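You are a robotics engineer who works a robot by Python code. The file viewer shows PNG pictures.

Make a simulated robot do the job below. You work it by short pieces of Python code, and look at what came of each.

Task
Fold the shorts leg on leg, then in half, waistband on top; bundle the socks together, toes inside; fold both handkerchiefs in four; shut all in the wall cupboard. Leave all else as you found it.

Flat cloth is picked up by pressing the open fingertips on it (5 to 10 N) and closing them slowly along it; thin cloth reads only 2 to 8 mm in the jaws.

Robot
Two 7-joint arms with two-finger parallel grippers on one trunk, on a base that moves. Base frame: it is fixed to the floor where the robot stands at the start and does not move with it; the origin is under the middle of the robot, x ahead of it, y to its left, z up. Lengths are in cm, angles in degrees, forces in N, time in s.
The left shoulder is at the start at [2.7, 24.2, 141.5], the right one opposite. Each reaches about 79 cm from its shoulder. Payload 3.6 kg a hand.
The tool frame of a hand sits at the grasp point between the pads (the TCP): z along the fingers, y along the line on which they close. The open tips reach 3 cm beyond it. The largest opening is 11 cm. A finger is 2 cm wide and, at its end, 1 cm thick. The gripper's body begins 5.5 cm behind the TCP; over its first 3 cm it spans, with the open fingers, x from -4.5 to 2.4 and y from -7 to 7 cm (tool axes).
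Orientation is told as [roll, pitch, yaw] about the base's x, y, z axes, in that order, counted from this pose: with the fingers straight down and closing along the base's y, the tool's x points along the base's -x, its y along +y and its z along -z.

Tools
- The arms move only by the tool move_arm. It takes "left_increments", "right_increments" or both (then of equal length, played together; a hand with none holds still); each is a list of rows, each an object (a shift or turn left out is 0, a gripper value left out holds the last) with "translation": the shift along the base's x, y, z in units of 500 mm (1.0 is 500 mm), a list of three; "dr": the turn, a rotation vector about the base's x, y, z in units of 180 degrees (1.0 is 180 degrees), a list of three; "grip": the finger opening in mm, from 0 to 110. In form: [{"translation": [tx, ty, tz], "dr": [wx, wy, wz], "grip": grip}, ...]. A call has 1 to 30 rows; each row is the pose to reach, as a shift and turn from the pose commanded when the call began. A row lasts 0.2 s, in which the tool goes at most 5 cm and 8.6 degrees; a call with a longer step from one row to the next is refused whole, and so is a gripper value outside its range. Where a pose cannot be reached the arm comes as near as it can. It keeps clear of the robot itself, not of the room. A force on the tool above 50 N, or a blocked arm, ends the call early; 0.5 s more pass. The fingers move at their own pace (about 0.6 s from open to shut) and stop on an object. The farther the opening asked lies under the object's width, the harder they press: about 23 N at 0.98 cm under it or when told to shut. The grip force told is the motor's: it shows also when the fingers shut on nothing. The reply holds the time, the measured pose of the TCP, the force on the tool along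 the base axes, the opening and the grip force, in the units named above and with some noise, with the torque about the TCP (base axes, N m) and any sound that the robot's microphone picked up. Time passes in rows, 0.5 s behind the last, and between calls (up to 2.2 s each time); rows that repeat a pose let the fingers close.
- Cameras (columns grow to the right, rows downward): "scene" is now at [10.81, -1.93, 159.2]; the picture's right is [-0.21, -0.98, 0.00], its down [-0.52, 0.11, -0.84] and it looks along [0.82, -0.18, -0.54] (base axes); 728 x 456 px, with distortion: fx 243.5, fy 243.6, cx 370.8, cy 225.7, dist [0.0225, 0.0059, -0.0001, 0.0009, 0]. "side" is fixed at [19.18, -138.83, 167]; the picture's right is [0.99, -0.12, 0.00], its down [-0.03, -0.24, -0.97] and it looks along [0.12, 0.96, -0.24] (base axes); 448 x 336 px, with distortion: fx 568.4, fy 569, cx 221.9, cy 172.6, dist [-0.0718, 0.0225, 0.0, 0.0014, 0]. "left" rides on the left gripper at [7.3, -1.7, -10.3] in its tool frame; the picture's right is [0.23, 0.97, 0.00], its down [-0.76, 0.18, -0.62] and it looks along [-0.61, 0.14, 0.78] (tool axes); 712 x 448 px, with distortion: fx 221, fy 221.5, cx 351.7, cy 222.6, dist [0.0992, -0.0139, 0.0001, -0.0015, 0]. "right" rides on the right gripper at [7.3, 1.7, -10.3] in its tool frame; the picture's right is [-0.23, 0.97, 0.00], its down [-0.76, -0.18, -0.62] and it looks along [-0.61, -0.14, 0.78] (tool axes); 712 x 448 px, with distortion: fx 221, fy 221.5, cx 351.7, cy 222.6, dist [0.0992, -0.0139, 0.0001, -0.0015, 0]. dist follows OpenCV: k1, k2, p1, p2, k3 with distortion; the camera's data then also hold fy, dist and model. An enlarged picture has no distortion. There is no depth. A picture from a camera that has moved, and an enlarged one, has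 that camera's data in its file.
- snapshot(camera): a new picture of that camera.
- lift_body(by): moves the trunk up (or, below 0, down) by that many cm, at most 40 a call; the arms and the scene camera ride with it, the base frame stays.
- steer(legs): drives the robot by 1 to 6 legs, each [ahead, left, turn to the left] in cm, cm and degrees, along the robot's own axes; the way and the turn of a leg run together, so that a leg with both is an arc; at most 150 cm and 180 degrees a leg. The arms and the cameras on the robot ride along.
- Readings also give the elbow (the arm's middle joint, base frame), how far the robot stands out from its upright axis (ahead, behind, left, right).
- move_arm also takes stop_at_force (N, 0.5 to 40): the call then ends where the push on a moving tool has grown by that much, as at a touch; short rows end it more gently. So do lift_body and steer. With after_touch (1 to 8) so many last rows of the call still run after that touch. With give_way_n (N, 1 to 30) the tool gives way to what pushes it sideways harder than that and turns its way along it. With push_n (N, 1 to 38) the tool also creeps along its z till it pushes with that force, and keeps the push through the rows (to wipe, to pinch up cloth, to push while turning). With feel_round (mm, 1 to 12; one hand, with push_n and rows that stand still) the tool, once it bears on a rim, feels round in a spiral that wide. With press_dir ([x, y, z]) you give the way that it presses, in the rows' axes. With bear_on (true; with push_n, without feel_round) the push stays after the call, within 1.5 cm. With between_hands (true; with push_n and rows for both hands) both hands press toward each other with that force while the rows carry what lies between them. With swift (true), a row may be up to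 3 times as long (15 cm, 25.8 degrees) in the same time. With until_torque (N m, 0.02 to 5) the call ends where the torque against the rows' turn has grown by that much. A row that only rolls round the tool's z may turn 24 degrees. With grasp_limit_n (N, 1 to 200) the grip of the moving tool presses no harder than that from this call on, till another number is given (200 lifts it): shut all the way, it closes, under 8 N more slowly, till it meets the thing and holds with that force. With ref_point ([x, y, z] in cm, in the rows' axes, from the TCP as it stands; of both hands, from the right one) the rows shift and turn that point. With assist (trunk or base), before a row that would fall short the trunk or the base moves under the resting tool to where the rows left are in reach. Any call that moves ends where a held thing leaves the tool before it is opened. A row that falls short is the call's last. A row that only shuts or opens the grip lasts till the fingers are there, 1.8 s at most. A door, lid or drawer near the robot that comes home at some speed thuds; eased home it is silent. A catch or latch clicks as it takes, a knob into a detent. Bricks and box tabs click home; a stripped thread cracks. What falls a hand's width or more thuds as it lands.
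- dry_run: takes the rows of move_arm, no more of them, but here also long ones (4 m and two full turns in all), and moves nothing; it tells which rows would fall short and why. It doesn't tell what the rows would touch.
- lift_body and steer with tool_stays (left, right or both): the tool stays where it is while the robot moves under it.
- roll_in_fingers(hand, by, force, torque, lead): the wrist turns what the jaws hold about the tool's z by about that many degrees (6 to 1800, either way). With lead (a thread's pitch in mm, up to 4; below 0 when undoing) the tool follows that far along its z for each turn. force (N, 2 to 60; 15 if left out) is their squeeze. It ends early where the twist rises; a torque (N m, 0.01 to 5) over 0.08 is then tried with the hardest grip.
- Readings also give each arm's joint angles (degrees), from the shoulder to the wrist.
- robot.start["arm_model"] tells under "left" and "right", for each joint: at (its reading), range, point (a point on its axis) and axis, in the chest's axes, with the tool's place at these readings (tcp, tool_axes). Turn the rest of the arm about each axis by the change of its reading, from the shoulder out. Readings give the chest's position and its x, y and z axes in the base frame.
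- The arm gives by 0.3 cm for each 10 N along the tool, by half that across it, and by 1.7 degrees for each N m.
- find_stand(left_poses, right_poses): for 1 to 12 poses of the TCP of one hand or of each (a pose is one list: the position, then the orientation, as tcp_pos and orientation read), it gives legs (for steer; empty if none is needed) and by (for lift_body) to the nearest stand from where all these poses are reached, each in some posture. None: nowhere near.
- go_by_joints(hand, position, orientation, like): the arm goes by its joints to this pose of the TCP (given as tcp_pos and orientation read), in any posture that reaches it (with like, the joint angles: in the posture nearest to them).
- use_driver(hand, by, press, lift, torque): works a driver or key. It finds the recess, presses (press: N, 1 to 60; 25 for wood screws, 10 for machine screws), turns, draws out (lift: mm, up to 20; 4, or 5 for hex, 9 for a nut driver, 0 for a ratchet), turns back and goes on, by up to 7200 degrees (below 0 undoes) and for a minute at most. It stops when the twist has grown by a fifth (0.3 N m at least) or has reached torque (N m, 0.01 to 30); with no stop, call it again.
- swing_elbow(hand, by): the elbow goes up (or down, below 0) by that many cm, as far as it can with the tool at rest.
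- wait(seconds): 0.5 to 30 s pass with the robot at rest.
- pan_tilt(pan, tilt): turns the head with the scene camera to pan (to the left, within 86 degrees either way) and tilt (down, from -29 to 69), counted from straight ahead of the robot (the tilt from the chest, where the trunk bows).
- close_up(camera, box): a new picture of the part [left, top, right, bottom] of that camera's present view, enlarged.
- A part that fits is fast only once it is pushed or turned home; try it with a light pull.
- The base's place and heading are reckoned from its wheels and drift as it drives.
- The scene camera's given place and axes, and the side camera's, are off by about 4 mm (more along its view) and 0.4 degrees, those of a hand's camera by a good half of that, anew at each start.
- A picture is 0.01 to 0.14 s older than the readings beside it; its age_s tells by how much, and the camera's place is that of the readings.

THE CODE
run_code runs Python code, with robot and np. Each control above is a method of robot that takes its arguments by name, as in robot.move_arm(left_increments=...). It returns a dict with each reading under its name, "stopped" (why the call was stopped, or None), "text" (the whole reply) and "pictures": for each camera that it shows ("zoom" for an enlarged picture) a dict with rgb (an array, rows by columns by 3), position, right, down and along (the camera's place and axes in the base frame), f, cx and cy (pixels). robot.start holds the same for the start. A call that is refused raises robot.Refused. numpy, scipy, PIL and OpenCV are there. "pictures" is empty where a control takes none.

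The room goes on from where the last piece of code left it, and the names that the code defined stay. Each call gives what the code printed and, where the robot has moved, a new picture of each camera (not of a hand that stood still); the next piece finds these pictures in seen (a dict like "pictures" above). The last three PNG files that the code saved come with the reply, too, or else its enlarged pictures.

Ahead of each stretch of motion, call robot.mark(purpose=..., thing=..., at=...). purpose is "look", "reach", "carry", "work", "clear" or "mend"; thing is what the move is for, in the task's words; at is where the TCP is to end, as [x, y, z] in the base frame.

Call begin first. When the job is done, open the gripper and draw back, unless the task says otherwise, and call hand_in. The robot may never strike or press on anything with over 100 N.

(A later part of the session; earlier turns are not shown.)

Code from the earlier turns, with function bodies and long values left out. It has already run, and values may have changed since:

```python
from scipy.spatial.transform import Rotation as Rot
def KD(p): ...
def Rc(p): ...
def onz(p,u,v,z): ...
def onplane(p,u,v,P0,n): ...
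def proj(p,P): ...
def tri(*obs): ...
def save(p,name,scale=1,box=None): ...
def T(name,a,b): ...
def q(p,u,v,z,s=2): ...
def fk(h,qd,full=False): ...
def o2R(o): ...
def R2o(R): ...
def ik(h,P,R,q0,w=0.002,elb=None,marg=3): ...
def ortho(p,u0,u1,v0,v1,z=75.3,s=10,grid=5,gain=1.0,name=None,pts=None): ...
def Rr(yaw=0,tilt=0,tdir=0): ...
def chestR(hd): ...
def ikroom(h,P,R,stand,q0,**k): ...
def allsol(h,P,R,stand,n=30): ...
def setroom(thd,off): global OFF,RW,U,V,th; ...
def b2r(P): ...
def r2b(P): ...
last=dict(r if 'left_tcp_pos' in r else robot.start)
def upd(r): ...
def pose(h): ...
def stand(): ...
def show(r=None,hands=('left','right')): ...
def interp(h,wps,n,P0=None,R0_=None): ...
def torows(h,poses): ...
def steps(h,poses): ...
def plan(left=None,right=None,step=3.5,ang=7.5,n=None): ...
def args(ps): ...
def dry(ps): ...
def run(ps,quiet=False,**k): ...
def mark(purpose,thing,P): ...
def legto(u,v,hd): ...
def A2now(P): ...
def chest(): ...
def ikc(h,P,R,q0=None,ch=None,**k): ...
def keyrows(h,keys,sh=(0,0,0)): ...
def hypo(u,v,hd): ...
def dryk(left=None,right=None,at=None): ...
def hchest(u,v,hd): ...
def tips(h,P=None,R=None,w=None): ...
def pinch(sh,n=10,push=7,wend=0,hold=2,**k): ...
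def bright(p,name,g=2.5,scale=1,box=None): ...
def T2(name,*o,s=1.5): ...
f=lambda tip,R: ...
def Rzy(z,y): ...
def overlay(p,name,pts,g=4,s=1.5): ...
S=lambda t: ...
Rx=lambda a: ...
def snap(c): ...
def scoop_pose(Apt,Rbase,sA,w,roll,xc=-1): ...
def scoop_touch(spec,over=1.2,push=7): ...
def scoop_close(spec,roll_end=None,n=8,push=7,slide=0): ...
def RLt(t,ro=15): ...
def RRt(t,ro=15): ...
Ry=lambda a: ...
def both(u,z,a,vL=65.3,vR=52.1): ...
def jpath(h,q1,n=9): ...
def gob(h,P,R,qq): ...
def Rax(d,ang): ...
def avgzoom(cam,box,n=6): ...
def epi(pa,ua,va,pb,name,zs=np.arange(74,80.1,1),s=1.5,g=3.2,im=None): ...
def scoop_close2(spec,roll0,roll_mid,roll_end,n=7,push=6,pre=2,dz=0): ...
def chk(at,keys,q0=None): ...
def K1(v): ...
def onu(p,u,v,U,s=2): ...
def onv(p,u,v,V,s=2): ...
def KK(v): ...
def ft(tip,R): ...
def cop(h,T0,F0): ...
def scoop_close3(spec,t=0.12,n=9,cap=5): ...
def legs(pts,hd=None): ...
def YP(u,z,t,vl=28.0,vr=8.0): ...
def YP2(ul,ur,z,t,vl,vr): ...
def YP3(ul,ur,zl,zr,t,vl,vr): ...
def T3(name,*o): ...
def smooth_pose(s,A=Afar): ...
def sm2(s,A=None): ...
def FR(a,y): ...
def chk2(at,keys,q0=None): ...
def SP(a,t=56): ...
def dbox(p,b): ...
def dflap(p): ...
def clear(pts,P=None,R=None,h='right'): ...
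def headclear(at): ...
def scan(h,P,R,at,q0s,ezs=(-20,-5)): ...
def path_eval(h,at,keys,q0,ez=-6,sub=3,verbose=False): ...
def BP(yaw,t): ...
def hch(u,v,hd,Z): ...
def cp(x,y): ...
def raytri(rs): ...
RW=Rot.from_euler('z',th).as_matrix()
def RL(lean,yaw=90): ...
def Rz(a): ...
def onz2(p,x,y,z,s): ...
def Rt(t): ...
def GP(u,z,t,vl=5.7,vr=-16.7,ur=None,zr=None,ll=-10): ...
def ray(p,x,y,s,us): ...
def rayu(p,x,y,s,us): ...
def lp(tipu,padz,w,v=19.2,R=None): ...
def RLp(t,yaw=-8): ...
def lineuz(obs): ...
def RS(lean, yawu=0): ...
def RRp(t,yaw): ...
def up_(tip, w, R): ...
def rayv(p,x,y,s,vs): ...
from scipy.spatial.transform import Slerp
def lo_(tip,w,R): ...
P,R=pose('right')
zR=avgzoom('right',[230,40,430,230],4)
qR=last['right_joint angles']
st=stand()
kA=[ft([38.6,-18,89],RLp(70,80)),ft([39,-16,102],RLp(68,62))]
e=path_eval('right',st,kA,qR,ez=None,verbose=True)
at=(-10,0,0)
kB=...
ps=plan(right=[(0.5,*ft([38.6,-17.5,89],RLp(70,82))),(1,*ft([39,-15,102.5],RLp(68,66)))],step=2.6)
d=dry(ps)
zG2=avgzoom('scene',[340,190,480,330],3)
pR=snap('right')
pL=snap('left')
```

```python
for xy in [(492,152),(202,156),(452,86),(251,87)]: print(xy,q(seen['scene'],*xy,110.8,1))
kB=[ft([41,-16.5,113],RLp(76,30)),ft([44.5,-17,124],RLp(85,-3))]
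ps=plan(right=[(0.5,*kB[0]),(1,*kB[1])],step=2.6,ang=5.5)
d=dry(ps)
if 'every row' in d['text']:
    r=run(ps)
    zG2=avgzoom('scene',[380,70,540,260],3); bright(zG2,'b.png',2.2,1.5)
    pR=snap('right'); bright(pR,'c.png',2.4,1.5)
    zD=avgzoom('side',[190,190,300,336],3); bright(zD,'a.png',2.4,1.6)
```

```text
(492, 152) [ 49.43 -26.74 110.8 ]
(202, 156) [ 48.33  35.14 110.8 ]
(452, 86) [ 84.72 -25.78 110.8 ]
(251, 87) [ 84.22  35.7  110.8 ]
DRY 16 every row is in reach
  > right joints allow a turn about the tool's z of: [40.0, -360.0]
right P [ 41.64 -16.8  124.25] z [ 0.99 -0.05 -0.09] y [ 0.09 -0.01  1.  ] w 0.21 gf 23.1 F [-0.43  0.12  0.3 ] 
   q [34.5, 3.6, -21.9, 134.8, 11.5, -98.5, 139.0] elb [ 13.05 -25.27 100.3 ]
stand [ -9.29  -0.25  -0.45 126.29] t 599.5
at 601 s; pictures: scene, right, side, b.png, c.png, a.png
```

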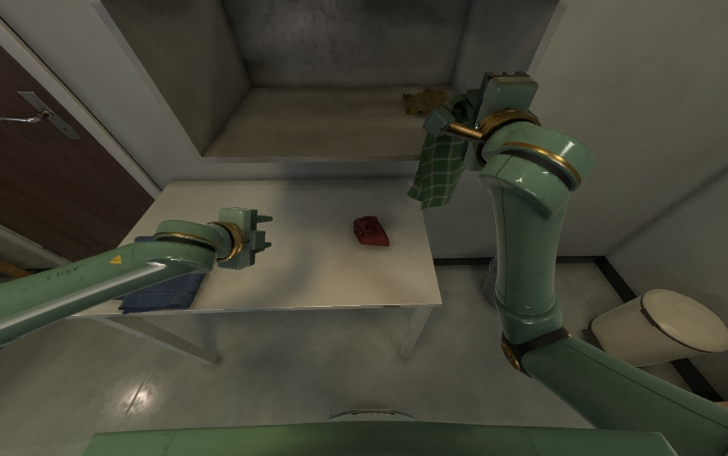

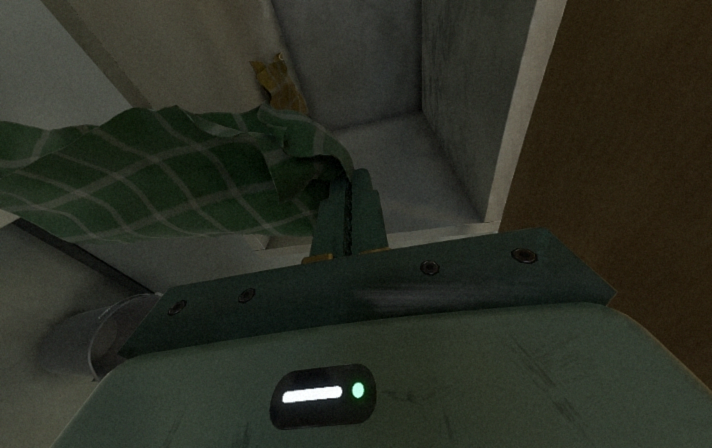

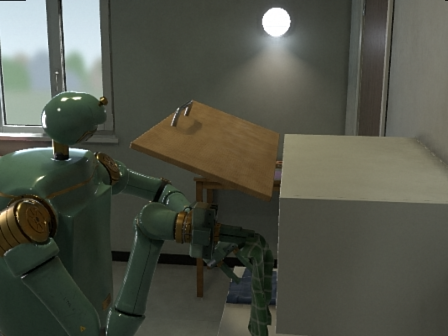

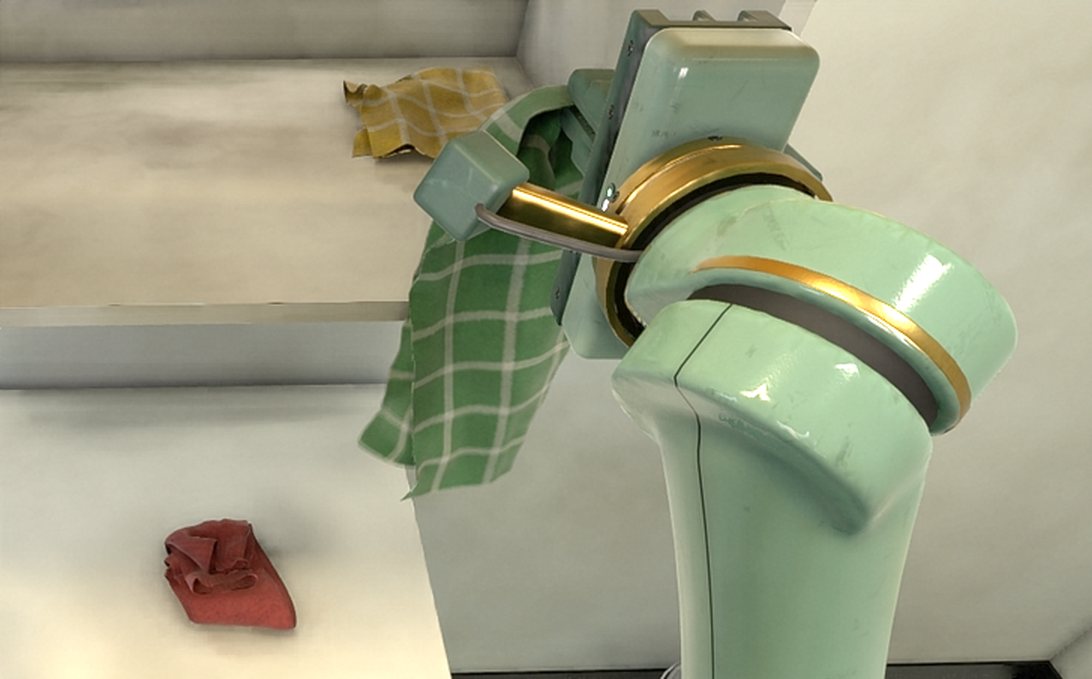

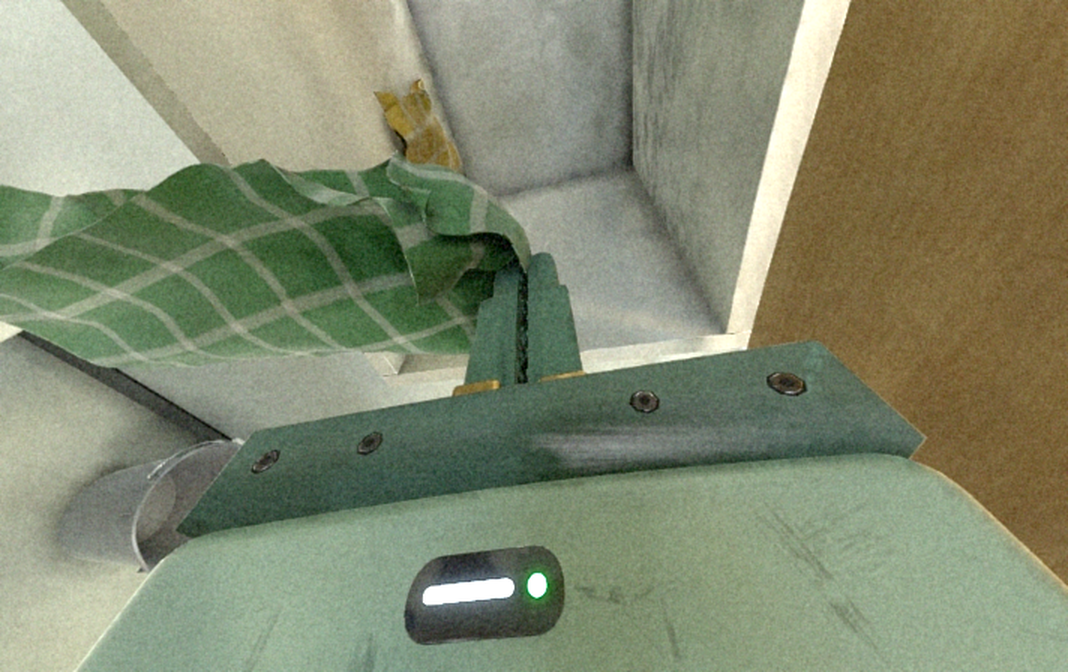

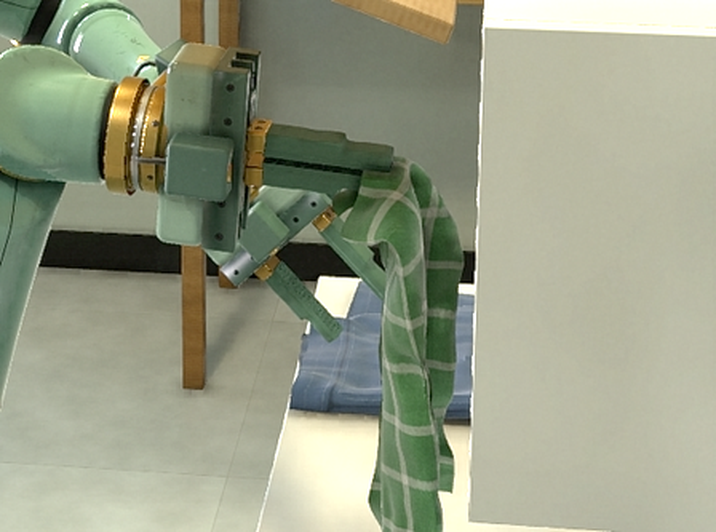

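```python
ps=plan(right=[(1,*ft([66.5,-17.2,123.2],RLp(84,-3)))],step=2.0)
d=dry(ps)
if 'every row' in d['text']:
    r=run(ps)
    zG2=avgzoom('scene',[390,70,510,180],4); bright(zG2,'b.png',2.6,1.5)
    pR=snap('right'); bright(pR,'c.png',2.8,1.5)
```

```text
DRY 13 every row is in reach
  > right joints allow a turn about the tool's z of: [80.0, -360.0]
right P [ 63.45 -17.07 123.47] z [ 0.99 -0.05 -0.1 ] y [0.1 0.  1. ] w 0.21 gf 22.6 F [-0.47  0.32  0.3 ] 
   q [59.6, 6.3, -24.7, 79.7, 4.5, -60.6, 138.4] elb [ 22.3  -26.68 110.2 ]
stand [ -9.29  -0.25  -0.45 126.25] t 603.6
at 604 s; pictures: scene, right, side, b.png, c.png
```

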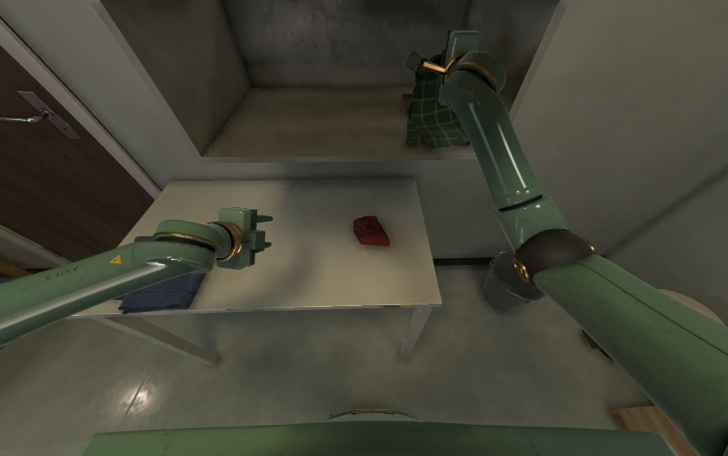

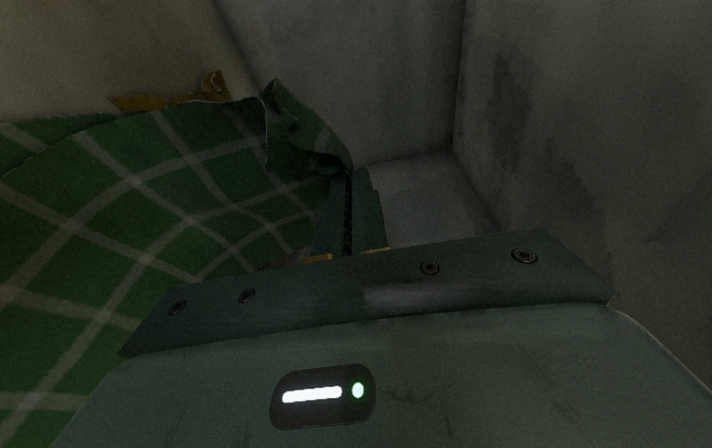

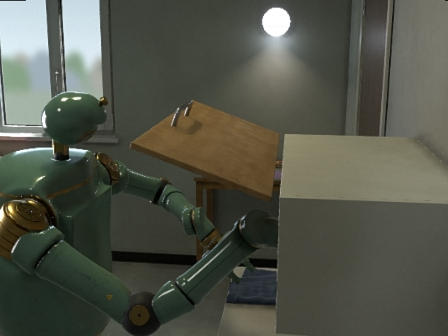

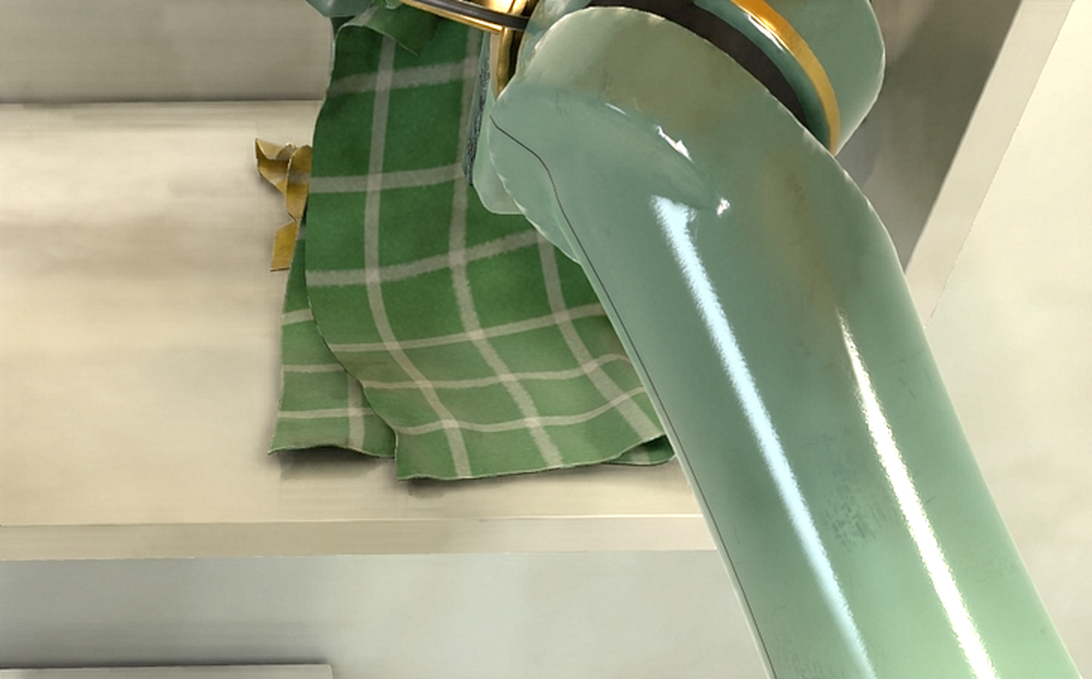

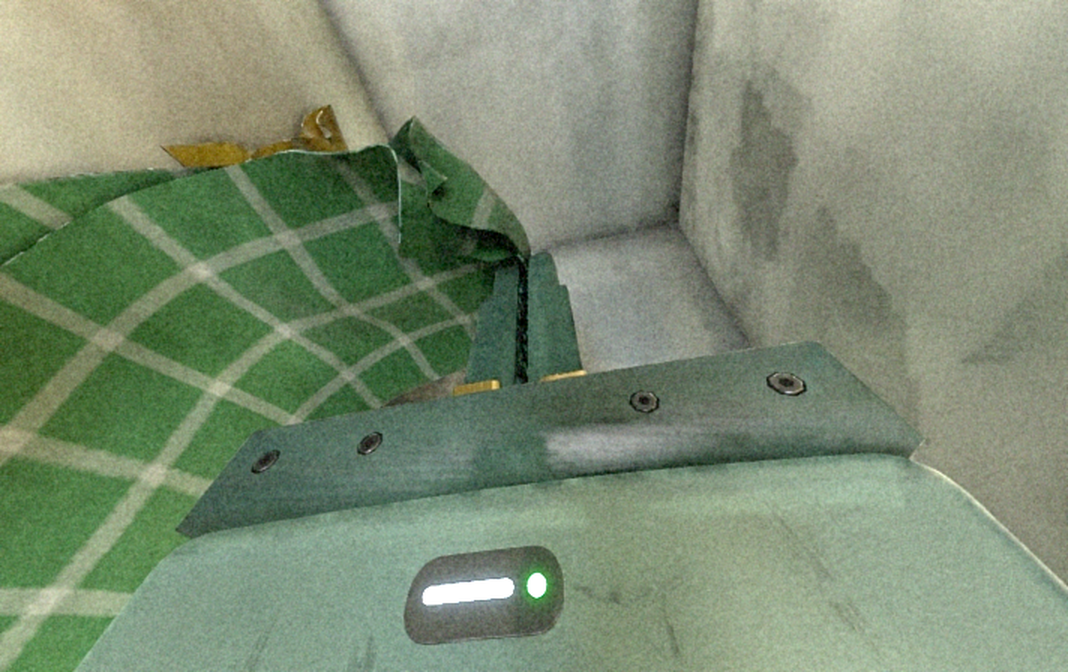

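```python
ortho(zG2,46,72,-30,-2,z=111.0,s=26,gain=2.6,name='a.png')
for xy in [(270,453),(398,478),(400,435),(665,436),(675,460),(330,350),(282,368),(285,318),(100,525),(690,516)]: print(xy,q(zG2,*xy,111.0,1.5),q(zG2,*xy,111.6,1.5))
```

```text
(270, 453) [ 52.6   -8.26 111.  ] [ 51.62  -8.1  111.6 ]
(398, 478) [ 50.96 -12.63 111.  ] [ 50.01 -12.39 111.6 ]
(400, 435) [ 53.75 -13.13 111.  ] [ 52.75 -12.87 111.6 ]
(665, 436) [ 53.61 -22.8  111.  ] [ 52.61 -22.35 111.6 ]
(675, 460) [ 52.03 -22.74 111.  ] [ 51.06 -22.29 111.6 ]
(330, 350) [ 59.89 -11.33 111.  ] [ 58.76 -11.1  111.6 ]
(282, 368) [ 58.53  -9.31 111.  ] [ 57.44  -9.13 111.6 ]
(285, 318) [ 62.43  -9.83 111.  ] [ 61.26  -9.64 111.6 ]
(100, 525) [ 48.18  -2.02 111.  ] [ 47.29  -1.98 111.6 ]
(690, 516) [ 48.56 -22.32 111.  ] [ 47.66 -21.88 111.6 ]
at 604 s; pictures: a.png
```

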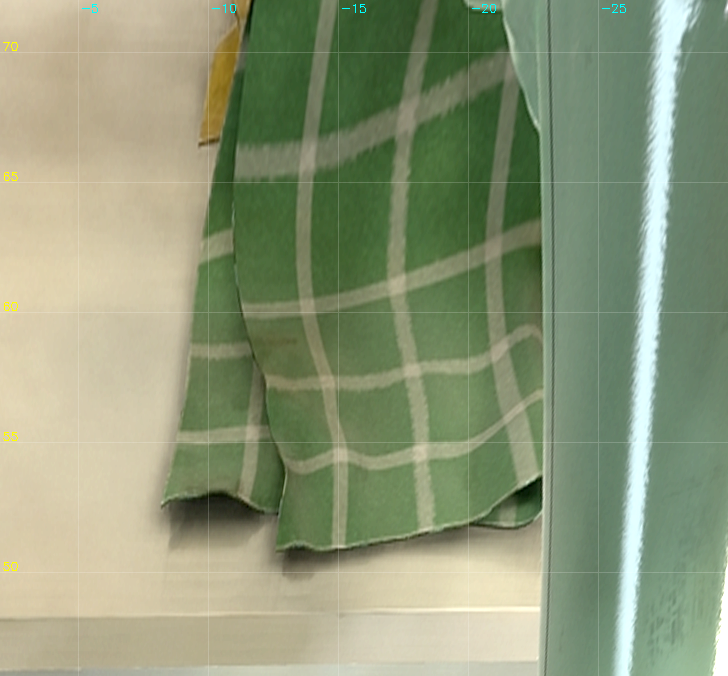

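```python
st=stand(); qL=last['left_joint angles']
for yw in (0,180):
  for psi,t in ((-26,62),(-35,62),(-26,70)):
    R=Rz(psi)@BP(yw,t)
    PL_,RL_=pose('left')
    Rm=Slerp([0,1],Rot.from_matrix(np.array([RL_,R])))([0.6]).as_matrix()[0]
    keys=[ft([43,8,108],Rm),ft([47,-6,115],R),ft([52.9,-11.8,112.4],R)]
    print(yw,psi,t,path_eval('left',st,keys,qL,ez=None)); dryk(left=keys)
```

```text
0 -26 62 (0.0, 17, (3.5, 'floor25'), array([ 62.67,  -1.24, -54.33,  86.77,  34.7 , -81.31,  62.05]))
None every row is in reach
0 -35 62 (0.0, 19, (3.2, 'floor25'), array([ 63.63,   2.78, -53.91,  87.07,  42.68, -73.08,  50.5 ]))
None every row is in reach
0 -26 70 (0.0, 16, (2.5, 'floor25'), array([ 55.91,  -1.41, -52.04,  89.65,  21.63, -72.58,  58.66]))
None every row is in reach
180 -26 62 (0.0, 15, (3.5, 'floor24'), array([ 85.25,   7.55, -83.71,  86.77,  45.37, -70.75, -94.27]))
None every row is in reach
180 -35 62 (0.0, 15, (3.2, 'floor24'), array([  86.05,   11.41,  -84.28,   87.05,   48.15,  -58.36, -106.74]))
None every row is in reach
180 -26 70 (0.0, 14, (2.5, 'floor24'), array([ 84.29,   9.17, -87.92,  89.65,  31.87, -67.16, -85.53]))
None every row is in reach
at 604 s; pictures: scene, side
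```

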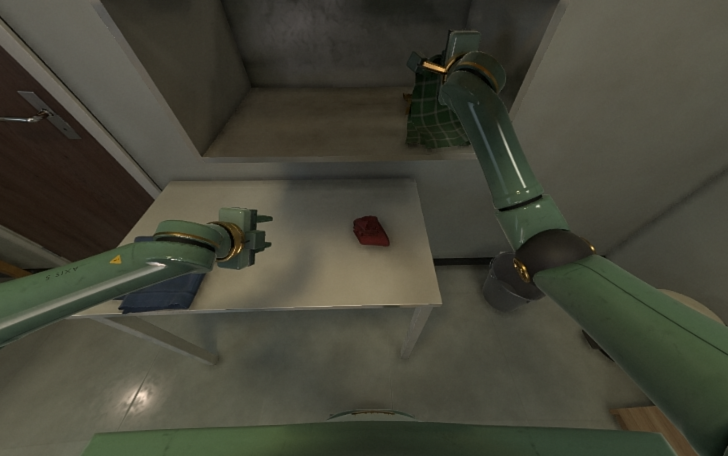

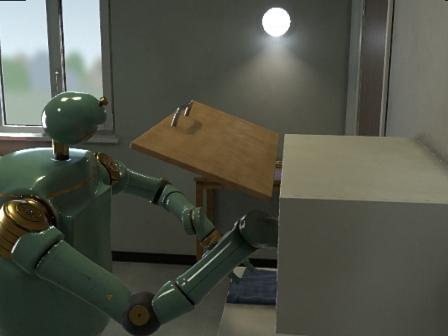

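```python
R=Rz(-36)@BP(180,56)
PL_,RL_=pose('left')
sl=Slerp([0,1],Rot.from_matrix(np.array([RL_,R])))
keys=[ft([43,12,108],sl([0.55]).as_matrix()[0]),ft([46,-1,115.5],sl([0.95]).as_matrix()[0]),ft([51.8,-10,114.5],R)]
print(path_eval('left',st,keys,qL,ez=None,verbose=True))
ps=plan(left=[(0.45,*keys[0],48),(0.78,*keys[1],45),(1,*keys[2],44)],step=3.2,ang=8)
d=dry(ps)
if 'every row' in d['text']:
    mark('mend','green handkerchief',ft([52.6,-11.7,112.2],R)[0])
    r=run(ps)
    pL=snap('left'); bright(pL,'c.png',2.8,1.5)
    zL=avgzoom('left',[230,60,500,250],4); bright(zL,'b.png',3,1.5)
    zS=avgzoom('scene',[370,70,510,180],3); bright(zS,'a.png',2.6,1.3)
```

```text
[ 41.  13. 110.] [ 66.  51. -70. 130.  50. -78. -58.] e 0.0 elb [ 16.  46. 116.] wr [ 26.  19. 120.] d 31 (11.6, 'floor26')
   [ 44.   0. 117.] [  85.   31.  -76.  114.   64.  -75. -101.] e 0.0 elb [ 24.  37. 122.] wr [ 31.   9. 128.] d 38 (5.9, 'flap20')
   [ 50.  -9. 116.] [  87.   13.  -78.   89.   62.  -67. -114.] e 0.0 elb [ 27.  27. 122.] wr [ 37.   1. 127.] d 47 (4.6, 'top20')
(0.0, 14, (4.6, 'top20'), array([  86.98,   13.18,  -78.14,   89.35,   61.93,  -67.36, -114.05]))
DRY 20 every row is in reach
  > left joints allow a turn about the tool's z of: [130.0, -240.0]
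left P [ 49.81  -8.6  116.22] z [ 0.67 -0.49 -0.56] y [-0.58 -0.81  0.  ] w 4.34 gf 0.1 F [ 0.51  0.51 -0.6 ] 
   q [86.9, 11.7, -77.9, 87.5, 61.7, -67.2, -114.4] elb [ 26.71  27.34 122.29]
stand [ -9.28  -0.26  -0.45 126.24] t 608.7
at 609 s; pictures: scene, left, side, c.png, b.png, a.png
```

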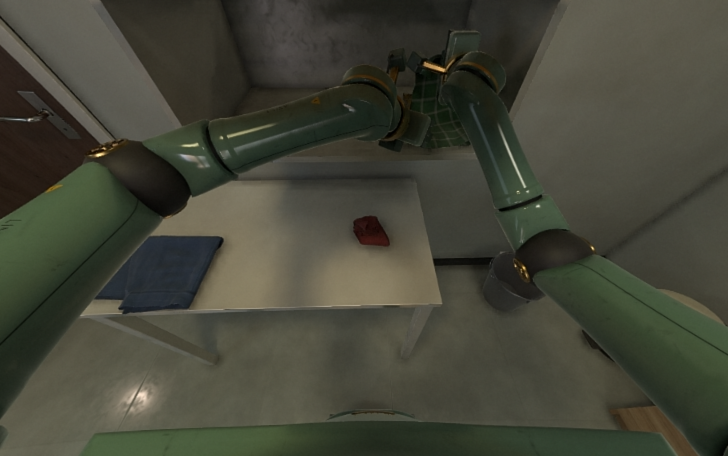

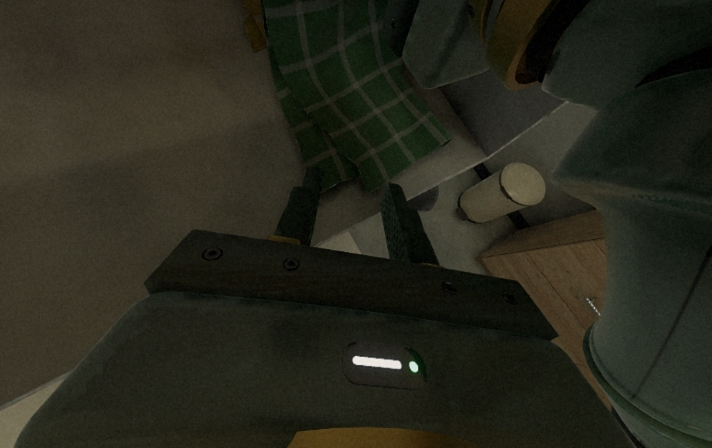

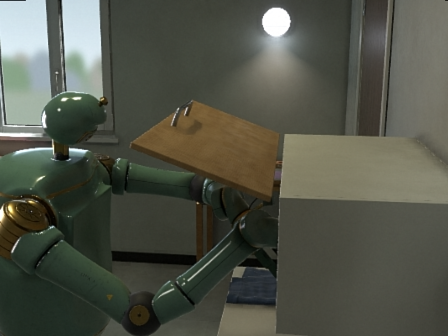

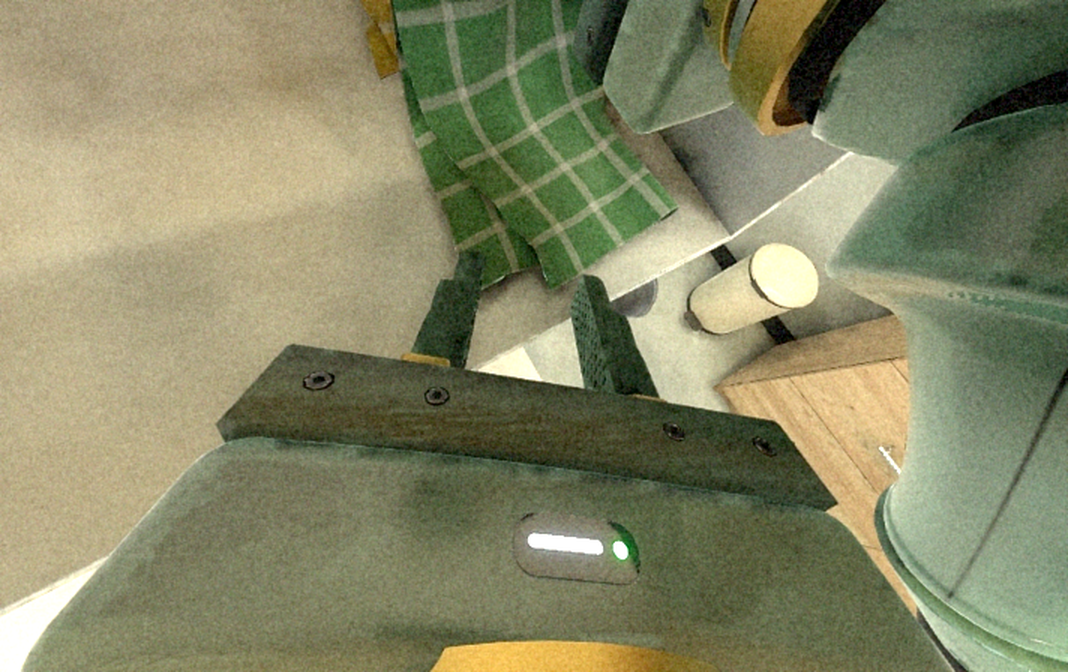

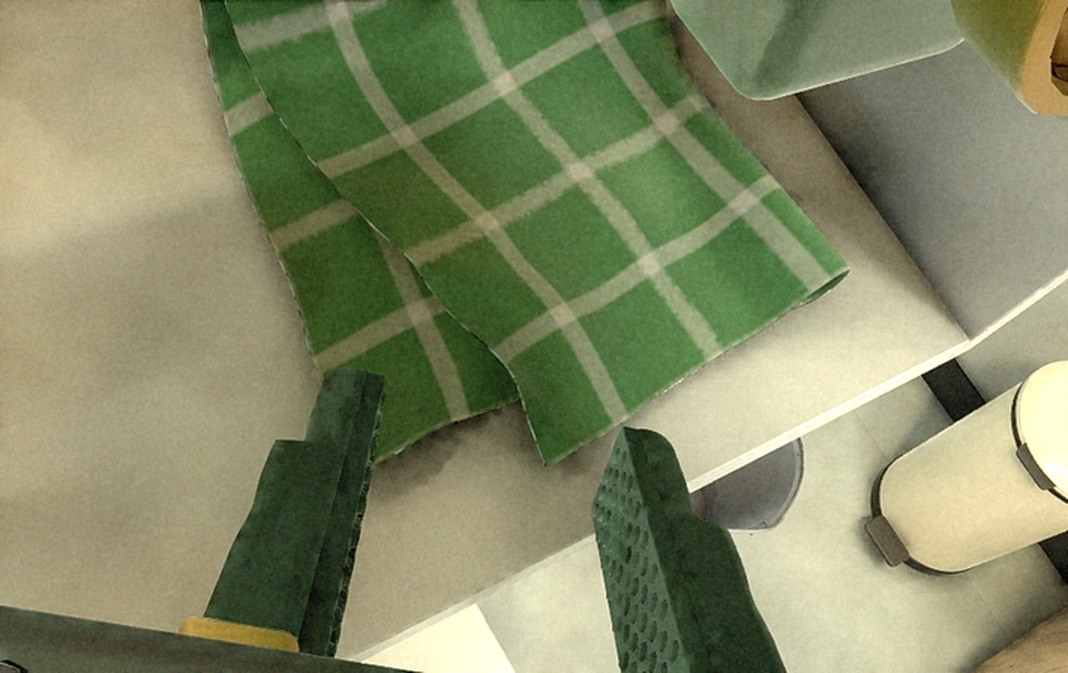

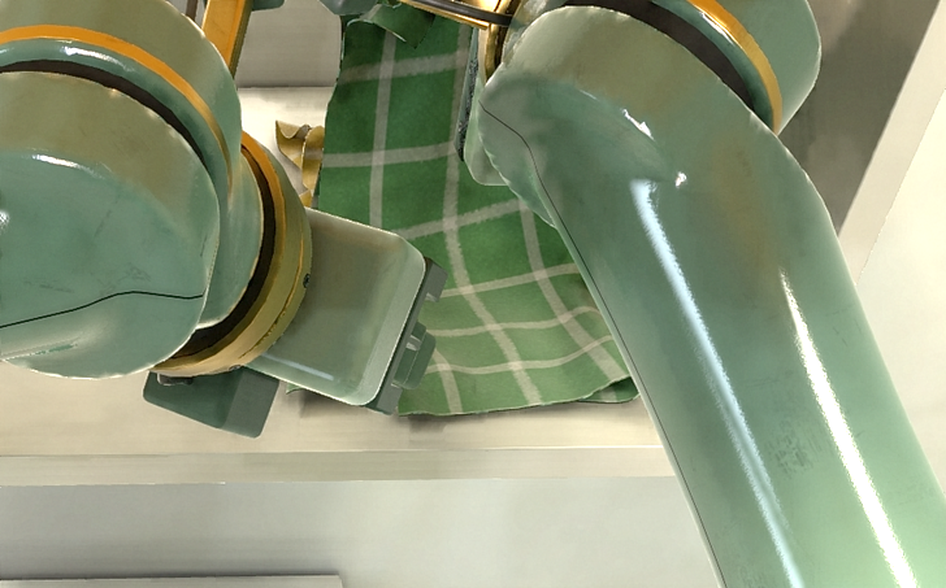

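```python
ortho(zL,46,68,-28,-3,z=111.5,s=30,gain=3,name='a.png')
for n_,xy in [('top corner',(546,464)),('top hem',(625,420)),('top hem2',(718,355)),('bot hem',(518,401)),('bot hem2',(455,420)),('bot hem3',(378,462)),('bot edge',(318,370)),('top edge',(500,358)),('crease',(848,271)),('lip',(968,343)),('lip2',(690,483)),('lip3',(480,592))]:
    print(n_,q(zL,*xy,111.3,1.5),q(zL,*xy,111.9,1.5))
T3('top corner',(zL,546,464,1.5),(zG2,398,478,1.5)); T3('x1',(zL,562,315,1.5),(zG2,451,425,1.5)); T3('lipc',(zL,968,343,1.5),(seen['scene'],491.5,152,1))
```

```text
top corner [ 51.95 -12.3  111.3 ] [ 51.78 -12.02 111.9 ]
top hem [ 52.17 -14.69 111.3 ] [ 51.99 -14.33 111.9 ]
top hem2 [ 52.77 -17.98 111.3 ] [ 52.57 -17.5  111.9 ]
bot hem [ 53.64 -12.47 111.3 ] [ 53.41 -12.19 111.9 ]
bot hem2 [ 53.78 -10.85 111.3 ] [ 53.55 -10.62 111.9 ]
bot hem3 [ 53.54  -8.76 111.3 ] [ 53.31  -8.61 111.9 ]
bot edge [ 56.12  -8.52 111.3 ] [ 55.8   -8.37 111.9 ]
top edge [ 54.81 -12.62 111.3 ] [ 54.54 -12.33 111.9 ]
crease [ 53.55 -23.1  111.3 ] [ 53.32 -22.43 111.9 ]
lip [ 50.3  -25.22 111.3 ] [ 50.18 -24.48 111.9 ]
lip2 [ 50.09 -15.34 111.3 ] [ 49.99 -14.95 111.9 ]
lip3 [ 49.9   -9.43 111.3 ] [ 49.8   -9.25 111.9 ]
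top corner [ 52.29 -12.92 110.12] [0.07, 0.07]
x1 [ 55.9  -15.49 110.08] [0.07, 0.07]
lipc [ 50.6  -27.19 109.88] [0.14, 0.14]
at 609 s; pictures: a.png
```

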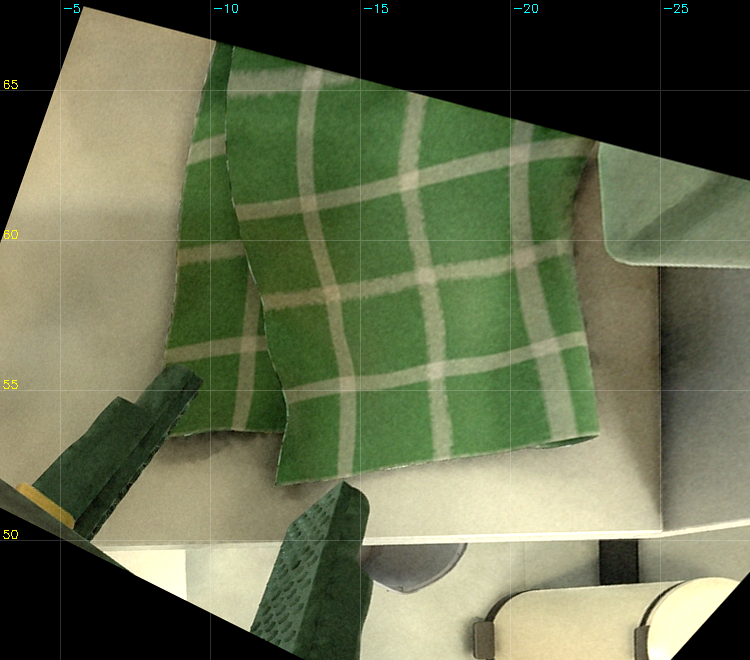

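```python
def pinpose(A,psi,w,t=55,roll=0):
    R=Rz(psi)@BP(180,t)
    ax=np.array([np.cos(np.radians(psi)),np.sin(np.radians(psi)),0])   # roll>0 lowers B
    R=Rot.from_rotvec(ax*np.radians(roll)).as_matrix()@R
    return np.array(A,float)-R@np.array([-1,-(w/20+.5),3.]),R
FL0=np.array(last['left_ft_force'])@RW; TL0=np.array(last['left_torque'])@RW
A=[54.95,-9.3,112.4]
ps=plan(left=[(1,*pinpose(A,-27,39.5),39.5)],step=1.5,ang=4)
d=dry(ps)
if 'every row' in d['text']:
    run(ps,quiet=True)
    FL0=np.array(last['left_ft_force'])@RW; TL0=np.array(last['left_torque'])@RW
    r=run(plan(left=[(1,*pinpose([54.95,-9.3,110.0],-27,39.5))],n=5),stop_at_force=2.5)
    P,R=pose('left'); print('A',P+R@np.array([-1,-2.47,3]),'B',P+R@np.array([-1,2.47,3]))
    F=np.array(last['left_ft_force'])@RW-FL0; T=np.array(last['left_torque'])@RW-TL0; print(F,T)
    zL=avgzoom('left',[230,60,500,250],4); bright(zL,'b.png',3,1.5)
```

```text
DRY 3 every row is in reach
STOPPED: stopped in row 5 (left hand): the force on the tool changed by as much as was asked; the commanded pose now lies on the row's line, as far along as the tool got
  > left joints allow a turn about the tool's z of: [20.0, -200.0]
  > stopped in row 5 (left hand): the force on the tool changed by as much as was asked; the commanded pose now lies on the row's line, as far along as the tool got
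left P [ 52.12 -10.63 113.43] z [ 0.73 -0.38 -0.57] y [-0.46 -0.89  0.  ] w 3.95 gf 0.0 F [ 0.55  0.31 -0.2 ] 
   q [85.5, 3.6, -79.8, 76.9, 55.5, -69.9, -106.3] elb [ 26.72  22.95 121.41]
stand [ -9.29  -0.25  -0.45 126.24] t 611.4
A [ 54.93  -9.3  110.89] B [ 52.67 -13.69 110.9 ]
[0.8  0.05 0.3 ] [ 0.02  0.07 -0.07]
at 611 s; pictures: scene, left, side, b.png
```

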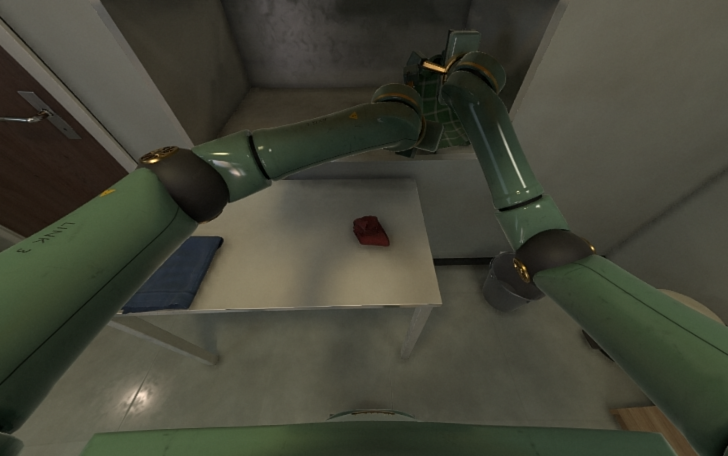

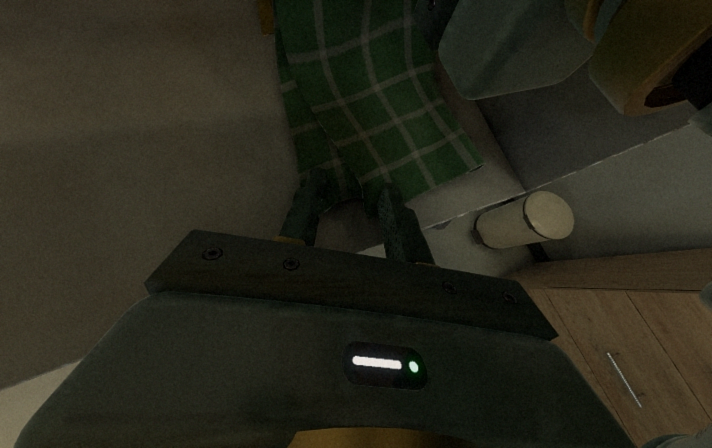

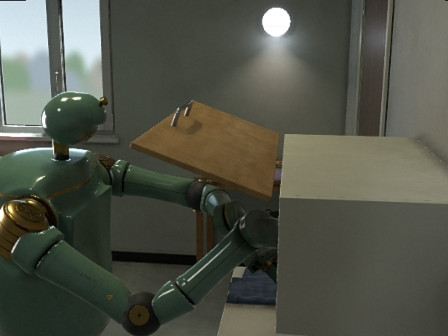

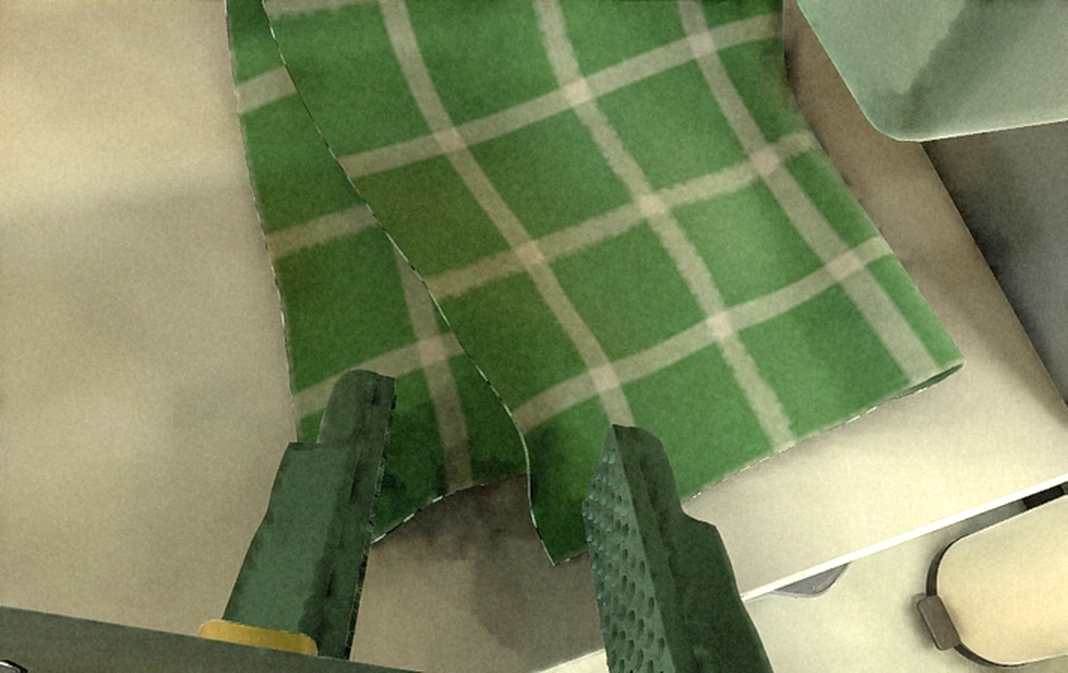

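```python
r=upd(robot.move_arm(left_increments=[{}]*4,push_n=3.5,press_dir=[0,0,-1])); show(r)
def copL():
    P,R=pose('left'); F=np.array(last['left_ft_force'])@RW-FL0; T=np.array(last['left_torque'])@RW-TL0
    r0=R@np.array([-1,0,3.]); T2=T*100-np.cross(r0,F); ax=np.cross(R[:,1],F)
    print('F',F,'T',T,'y of cop (B is +)',round(float(T2@ax/(ax@ax)),2),'res',T2-ax*(T2@ax/(ax@ax)))
    w=last['left_width']; print('A',P+R@np.array([-1,-w/2-.5,3]),'B',P+R@np.array([-1,w/2+.5,3]))
copL()
```

```text
> left joints allow a turn about the tool's z of: [20.0, -200.0]
left P [ 52.13 -10.65 113.38] z [ 0.73 -0.38 -0.57] y [-0.46 -0.89  0.  ] w 3.95 gf 0.1 F [0.3  0.57 3.2 ] 
   q [85.4, 3.7, -79.9, 76.9, 55.1, -69.6, -106.3] elb [ 26.64  22.95 121.31]
right P [ 63.41 -17.13 123.49] z [ 0.99 -0.05 -0.1 ] y [ 0.1 -0.   1. ] w 0.21 gf 22.6 F [-0.39  0.43  0.  ] 
   q [59.5, 6.3, -24.7, 79.8, 4.5, -60.6, 138.4] elb [ 22.3  -26.68 110.2 ]
stand [ -9.28  -0.26  -0.45 126.24] t 612.4
F [0.55 0.31 3.7 ] T [ 0.02  0.01 -0.07] y of cop (B is +) -0.1 res [ 3.89  9.16 -7.97]
A [ 54.95  -9.32 110.85] B [ 52.68 -13.72 110.85]
at 612 s; pictures: scene, side
```

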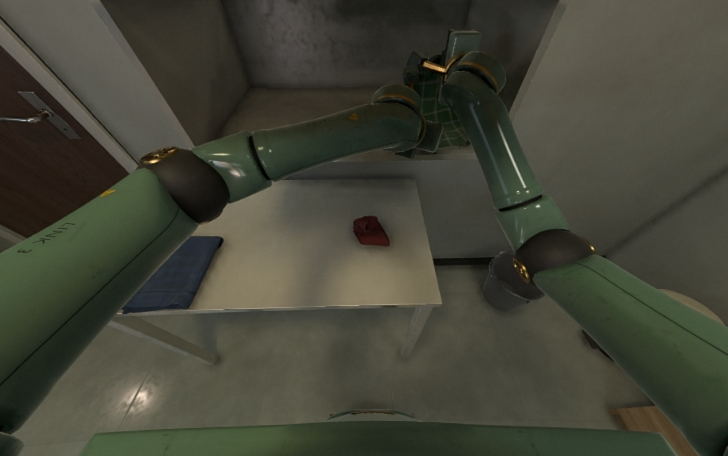

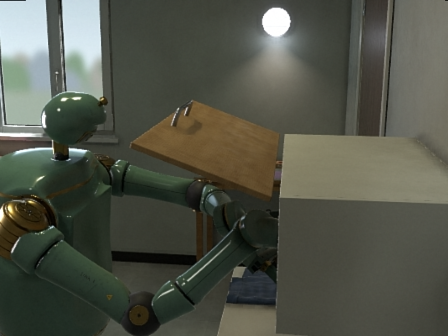

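```python
P,R=pose('left'); A0=P+R@np.array([-1,-last['left_width']/2-.5,3])
rows=[]
for s in np.linspace(0,1,10)[1:]:
    w=39.5+(13-39.5)*s
    rows.append((*pinpose(A0,-27-26*s**1.3,w),w))
d=dry({'left':rows})
if 'every row' in d['text']:
    r=run({'left':rows},push_n=3.5,press_dir=[0,0,-1]); copL()
    zL=avgzoom('left',[230,60,500,250],4); bright(zL,'b.png',3,1.5)
    ortho(zL,46,68,-28,-3,z=111.0,s=30,gain=3,name='a.png')
```

```text
DRY 9 every row is in reach
  > left joints allow a turn about the tool's z of: [10.0, -350.0]
left P [ 52.85  -8.51 113.37] z [ 0.5  -0.65 -0.57] y [-0.79 -0.61  0.  ] w 1.19 gf 0.1 F [ 0.64 -0.69  2.7 ] 
   q [85.4, 11.6, -77.9, 73.0, 81.5, -49.3, -155.6] elb [ 26.51  27.28 121.51]
stand [ -9.29  -0.25  -0.45 126.24] t 614.6
F [ 0.89 -0.95  3.2 ] T [-0.01  0.08 -0.08] y of cop (B is +) 0.98 res [ 8.6  11.48 -9.53]
A [ 54.86  -9.34 110.83] B [ 53.13 -10.68 110.84]
at 615 s; pictures: scene, left, side, b.png, a.png
```

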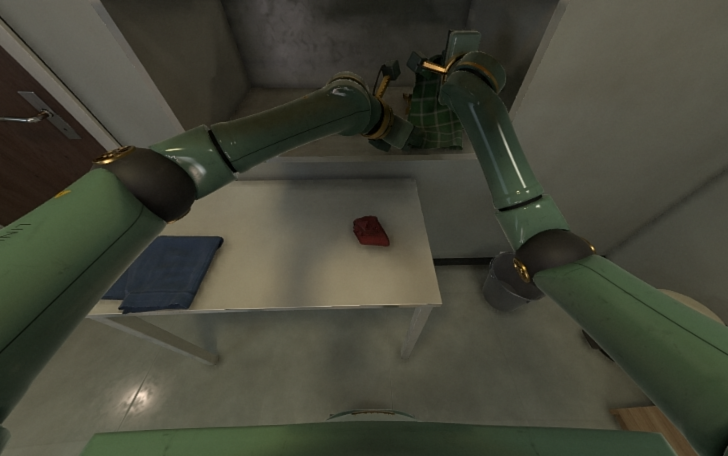

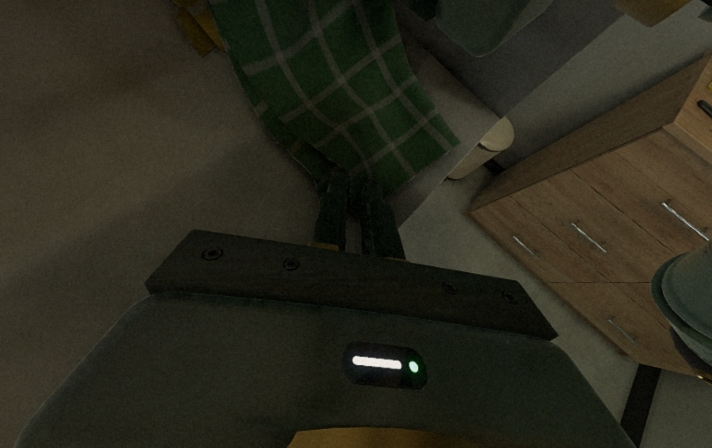

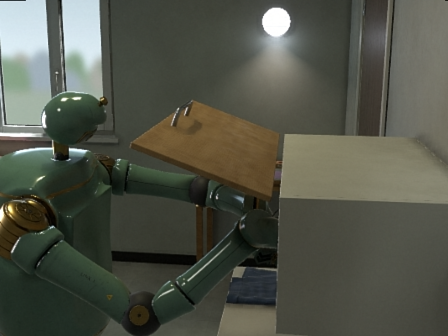

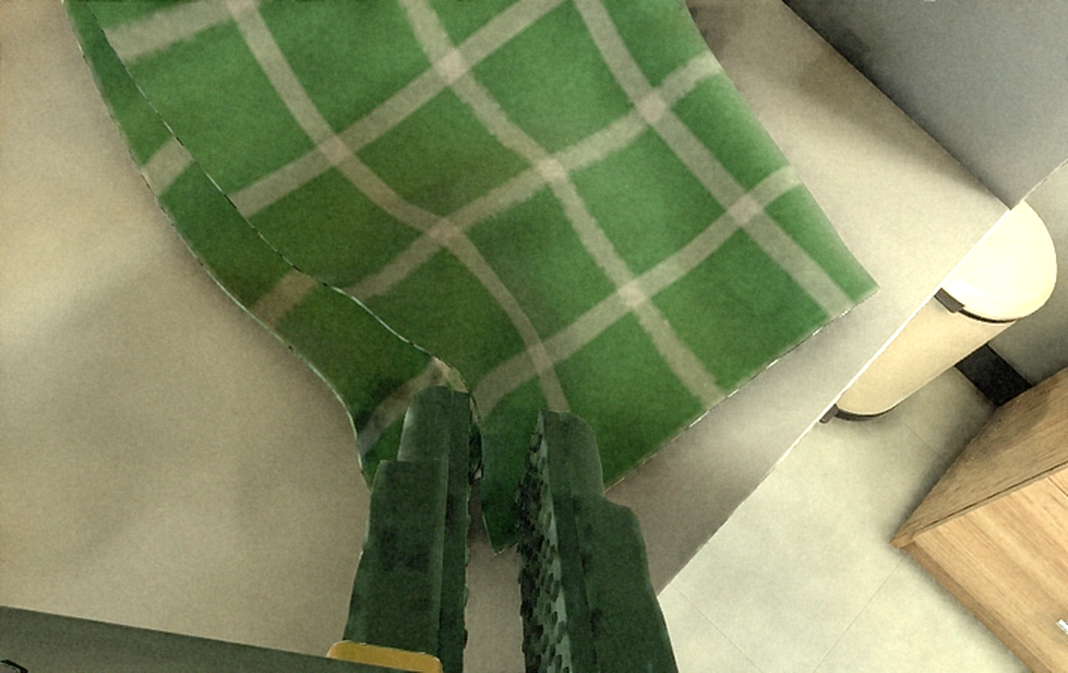

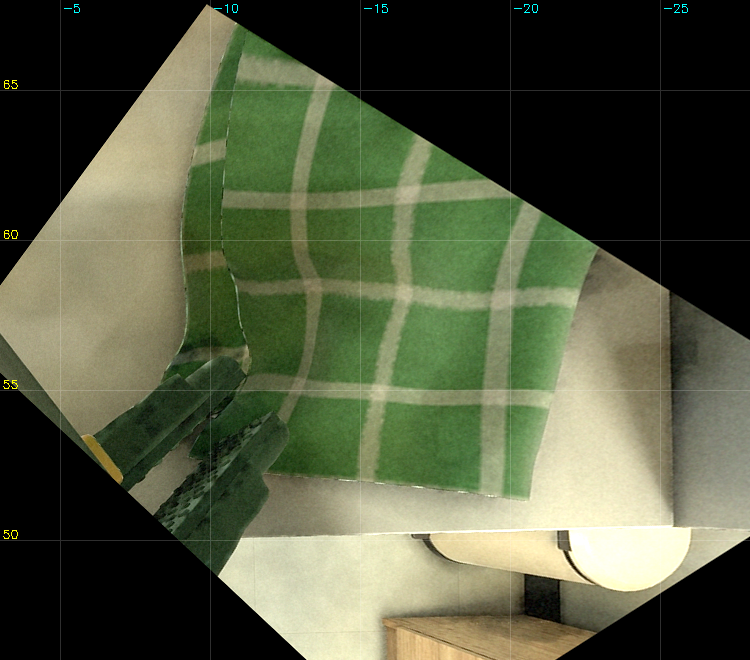

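```python
P,R=pose('left')
mark('clear','green handkerchief',P+[-3.5,9,4])
r=run(plan(left=[(0.35,P+[0,0.3,3],R,13),(1,P+[-3.5,9,4],Rz(6)@R,30)],n=6))
zL=avgzoom('left',[200,20,520,240],4); bright(zL,'b.png',3,1.5)
zS=avgzoom('scene',[380,80,500,170],4); bright(zS,'c.png',2.6,1.4)
ortho(zL,46,68,-28,-3,z=111.0,s=30,gain=3,name='a.png')
```

```text
> left joints allow a turn about the tool's z of: [30.0, -320.0]
left P [ 49.47   0.62 117.17] z [ 0.55 -0.6  -0.58] y [-0.73 -0.68  0.01] w 3.01 gf 0.0 F [0.57 0.21 0.  ] 
   q [88.1, 29.1, -76.8, 95.1, 80.2, -56.7, -140.5] elb [ 24.32  36.55 123.29]
stand [ -9.28  -0.26  -0.45 126.24] t 616.3
at 616 s; pictures: scene, left, side, b.png, c.png, a.png
```

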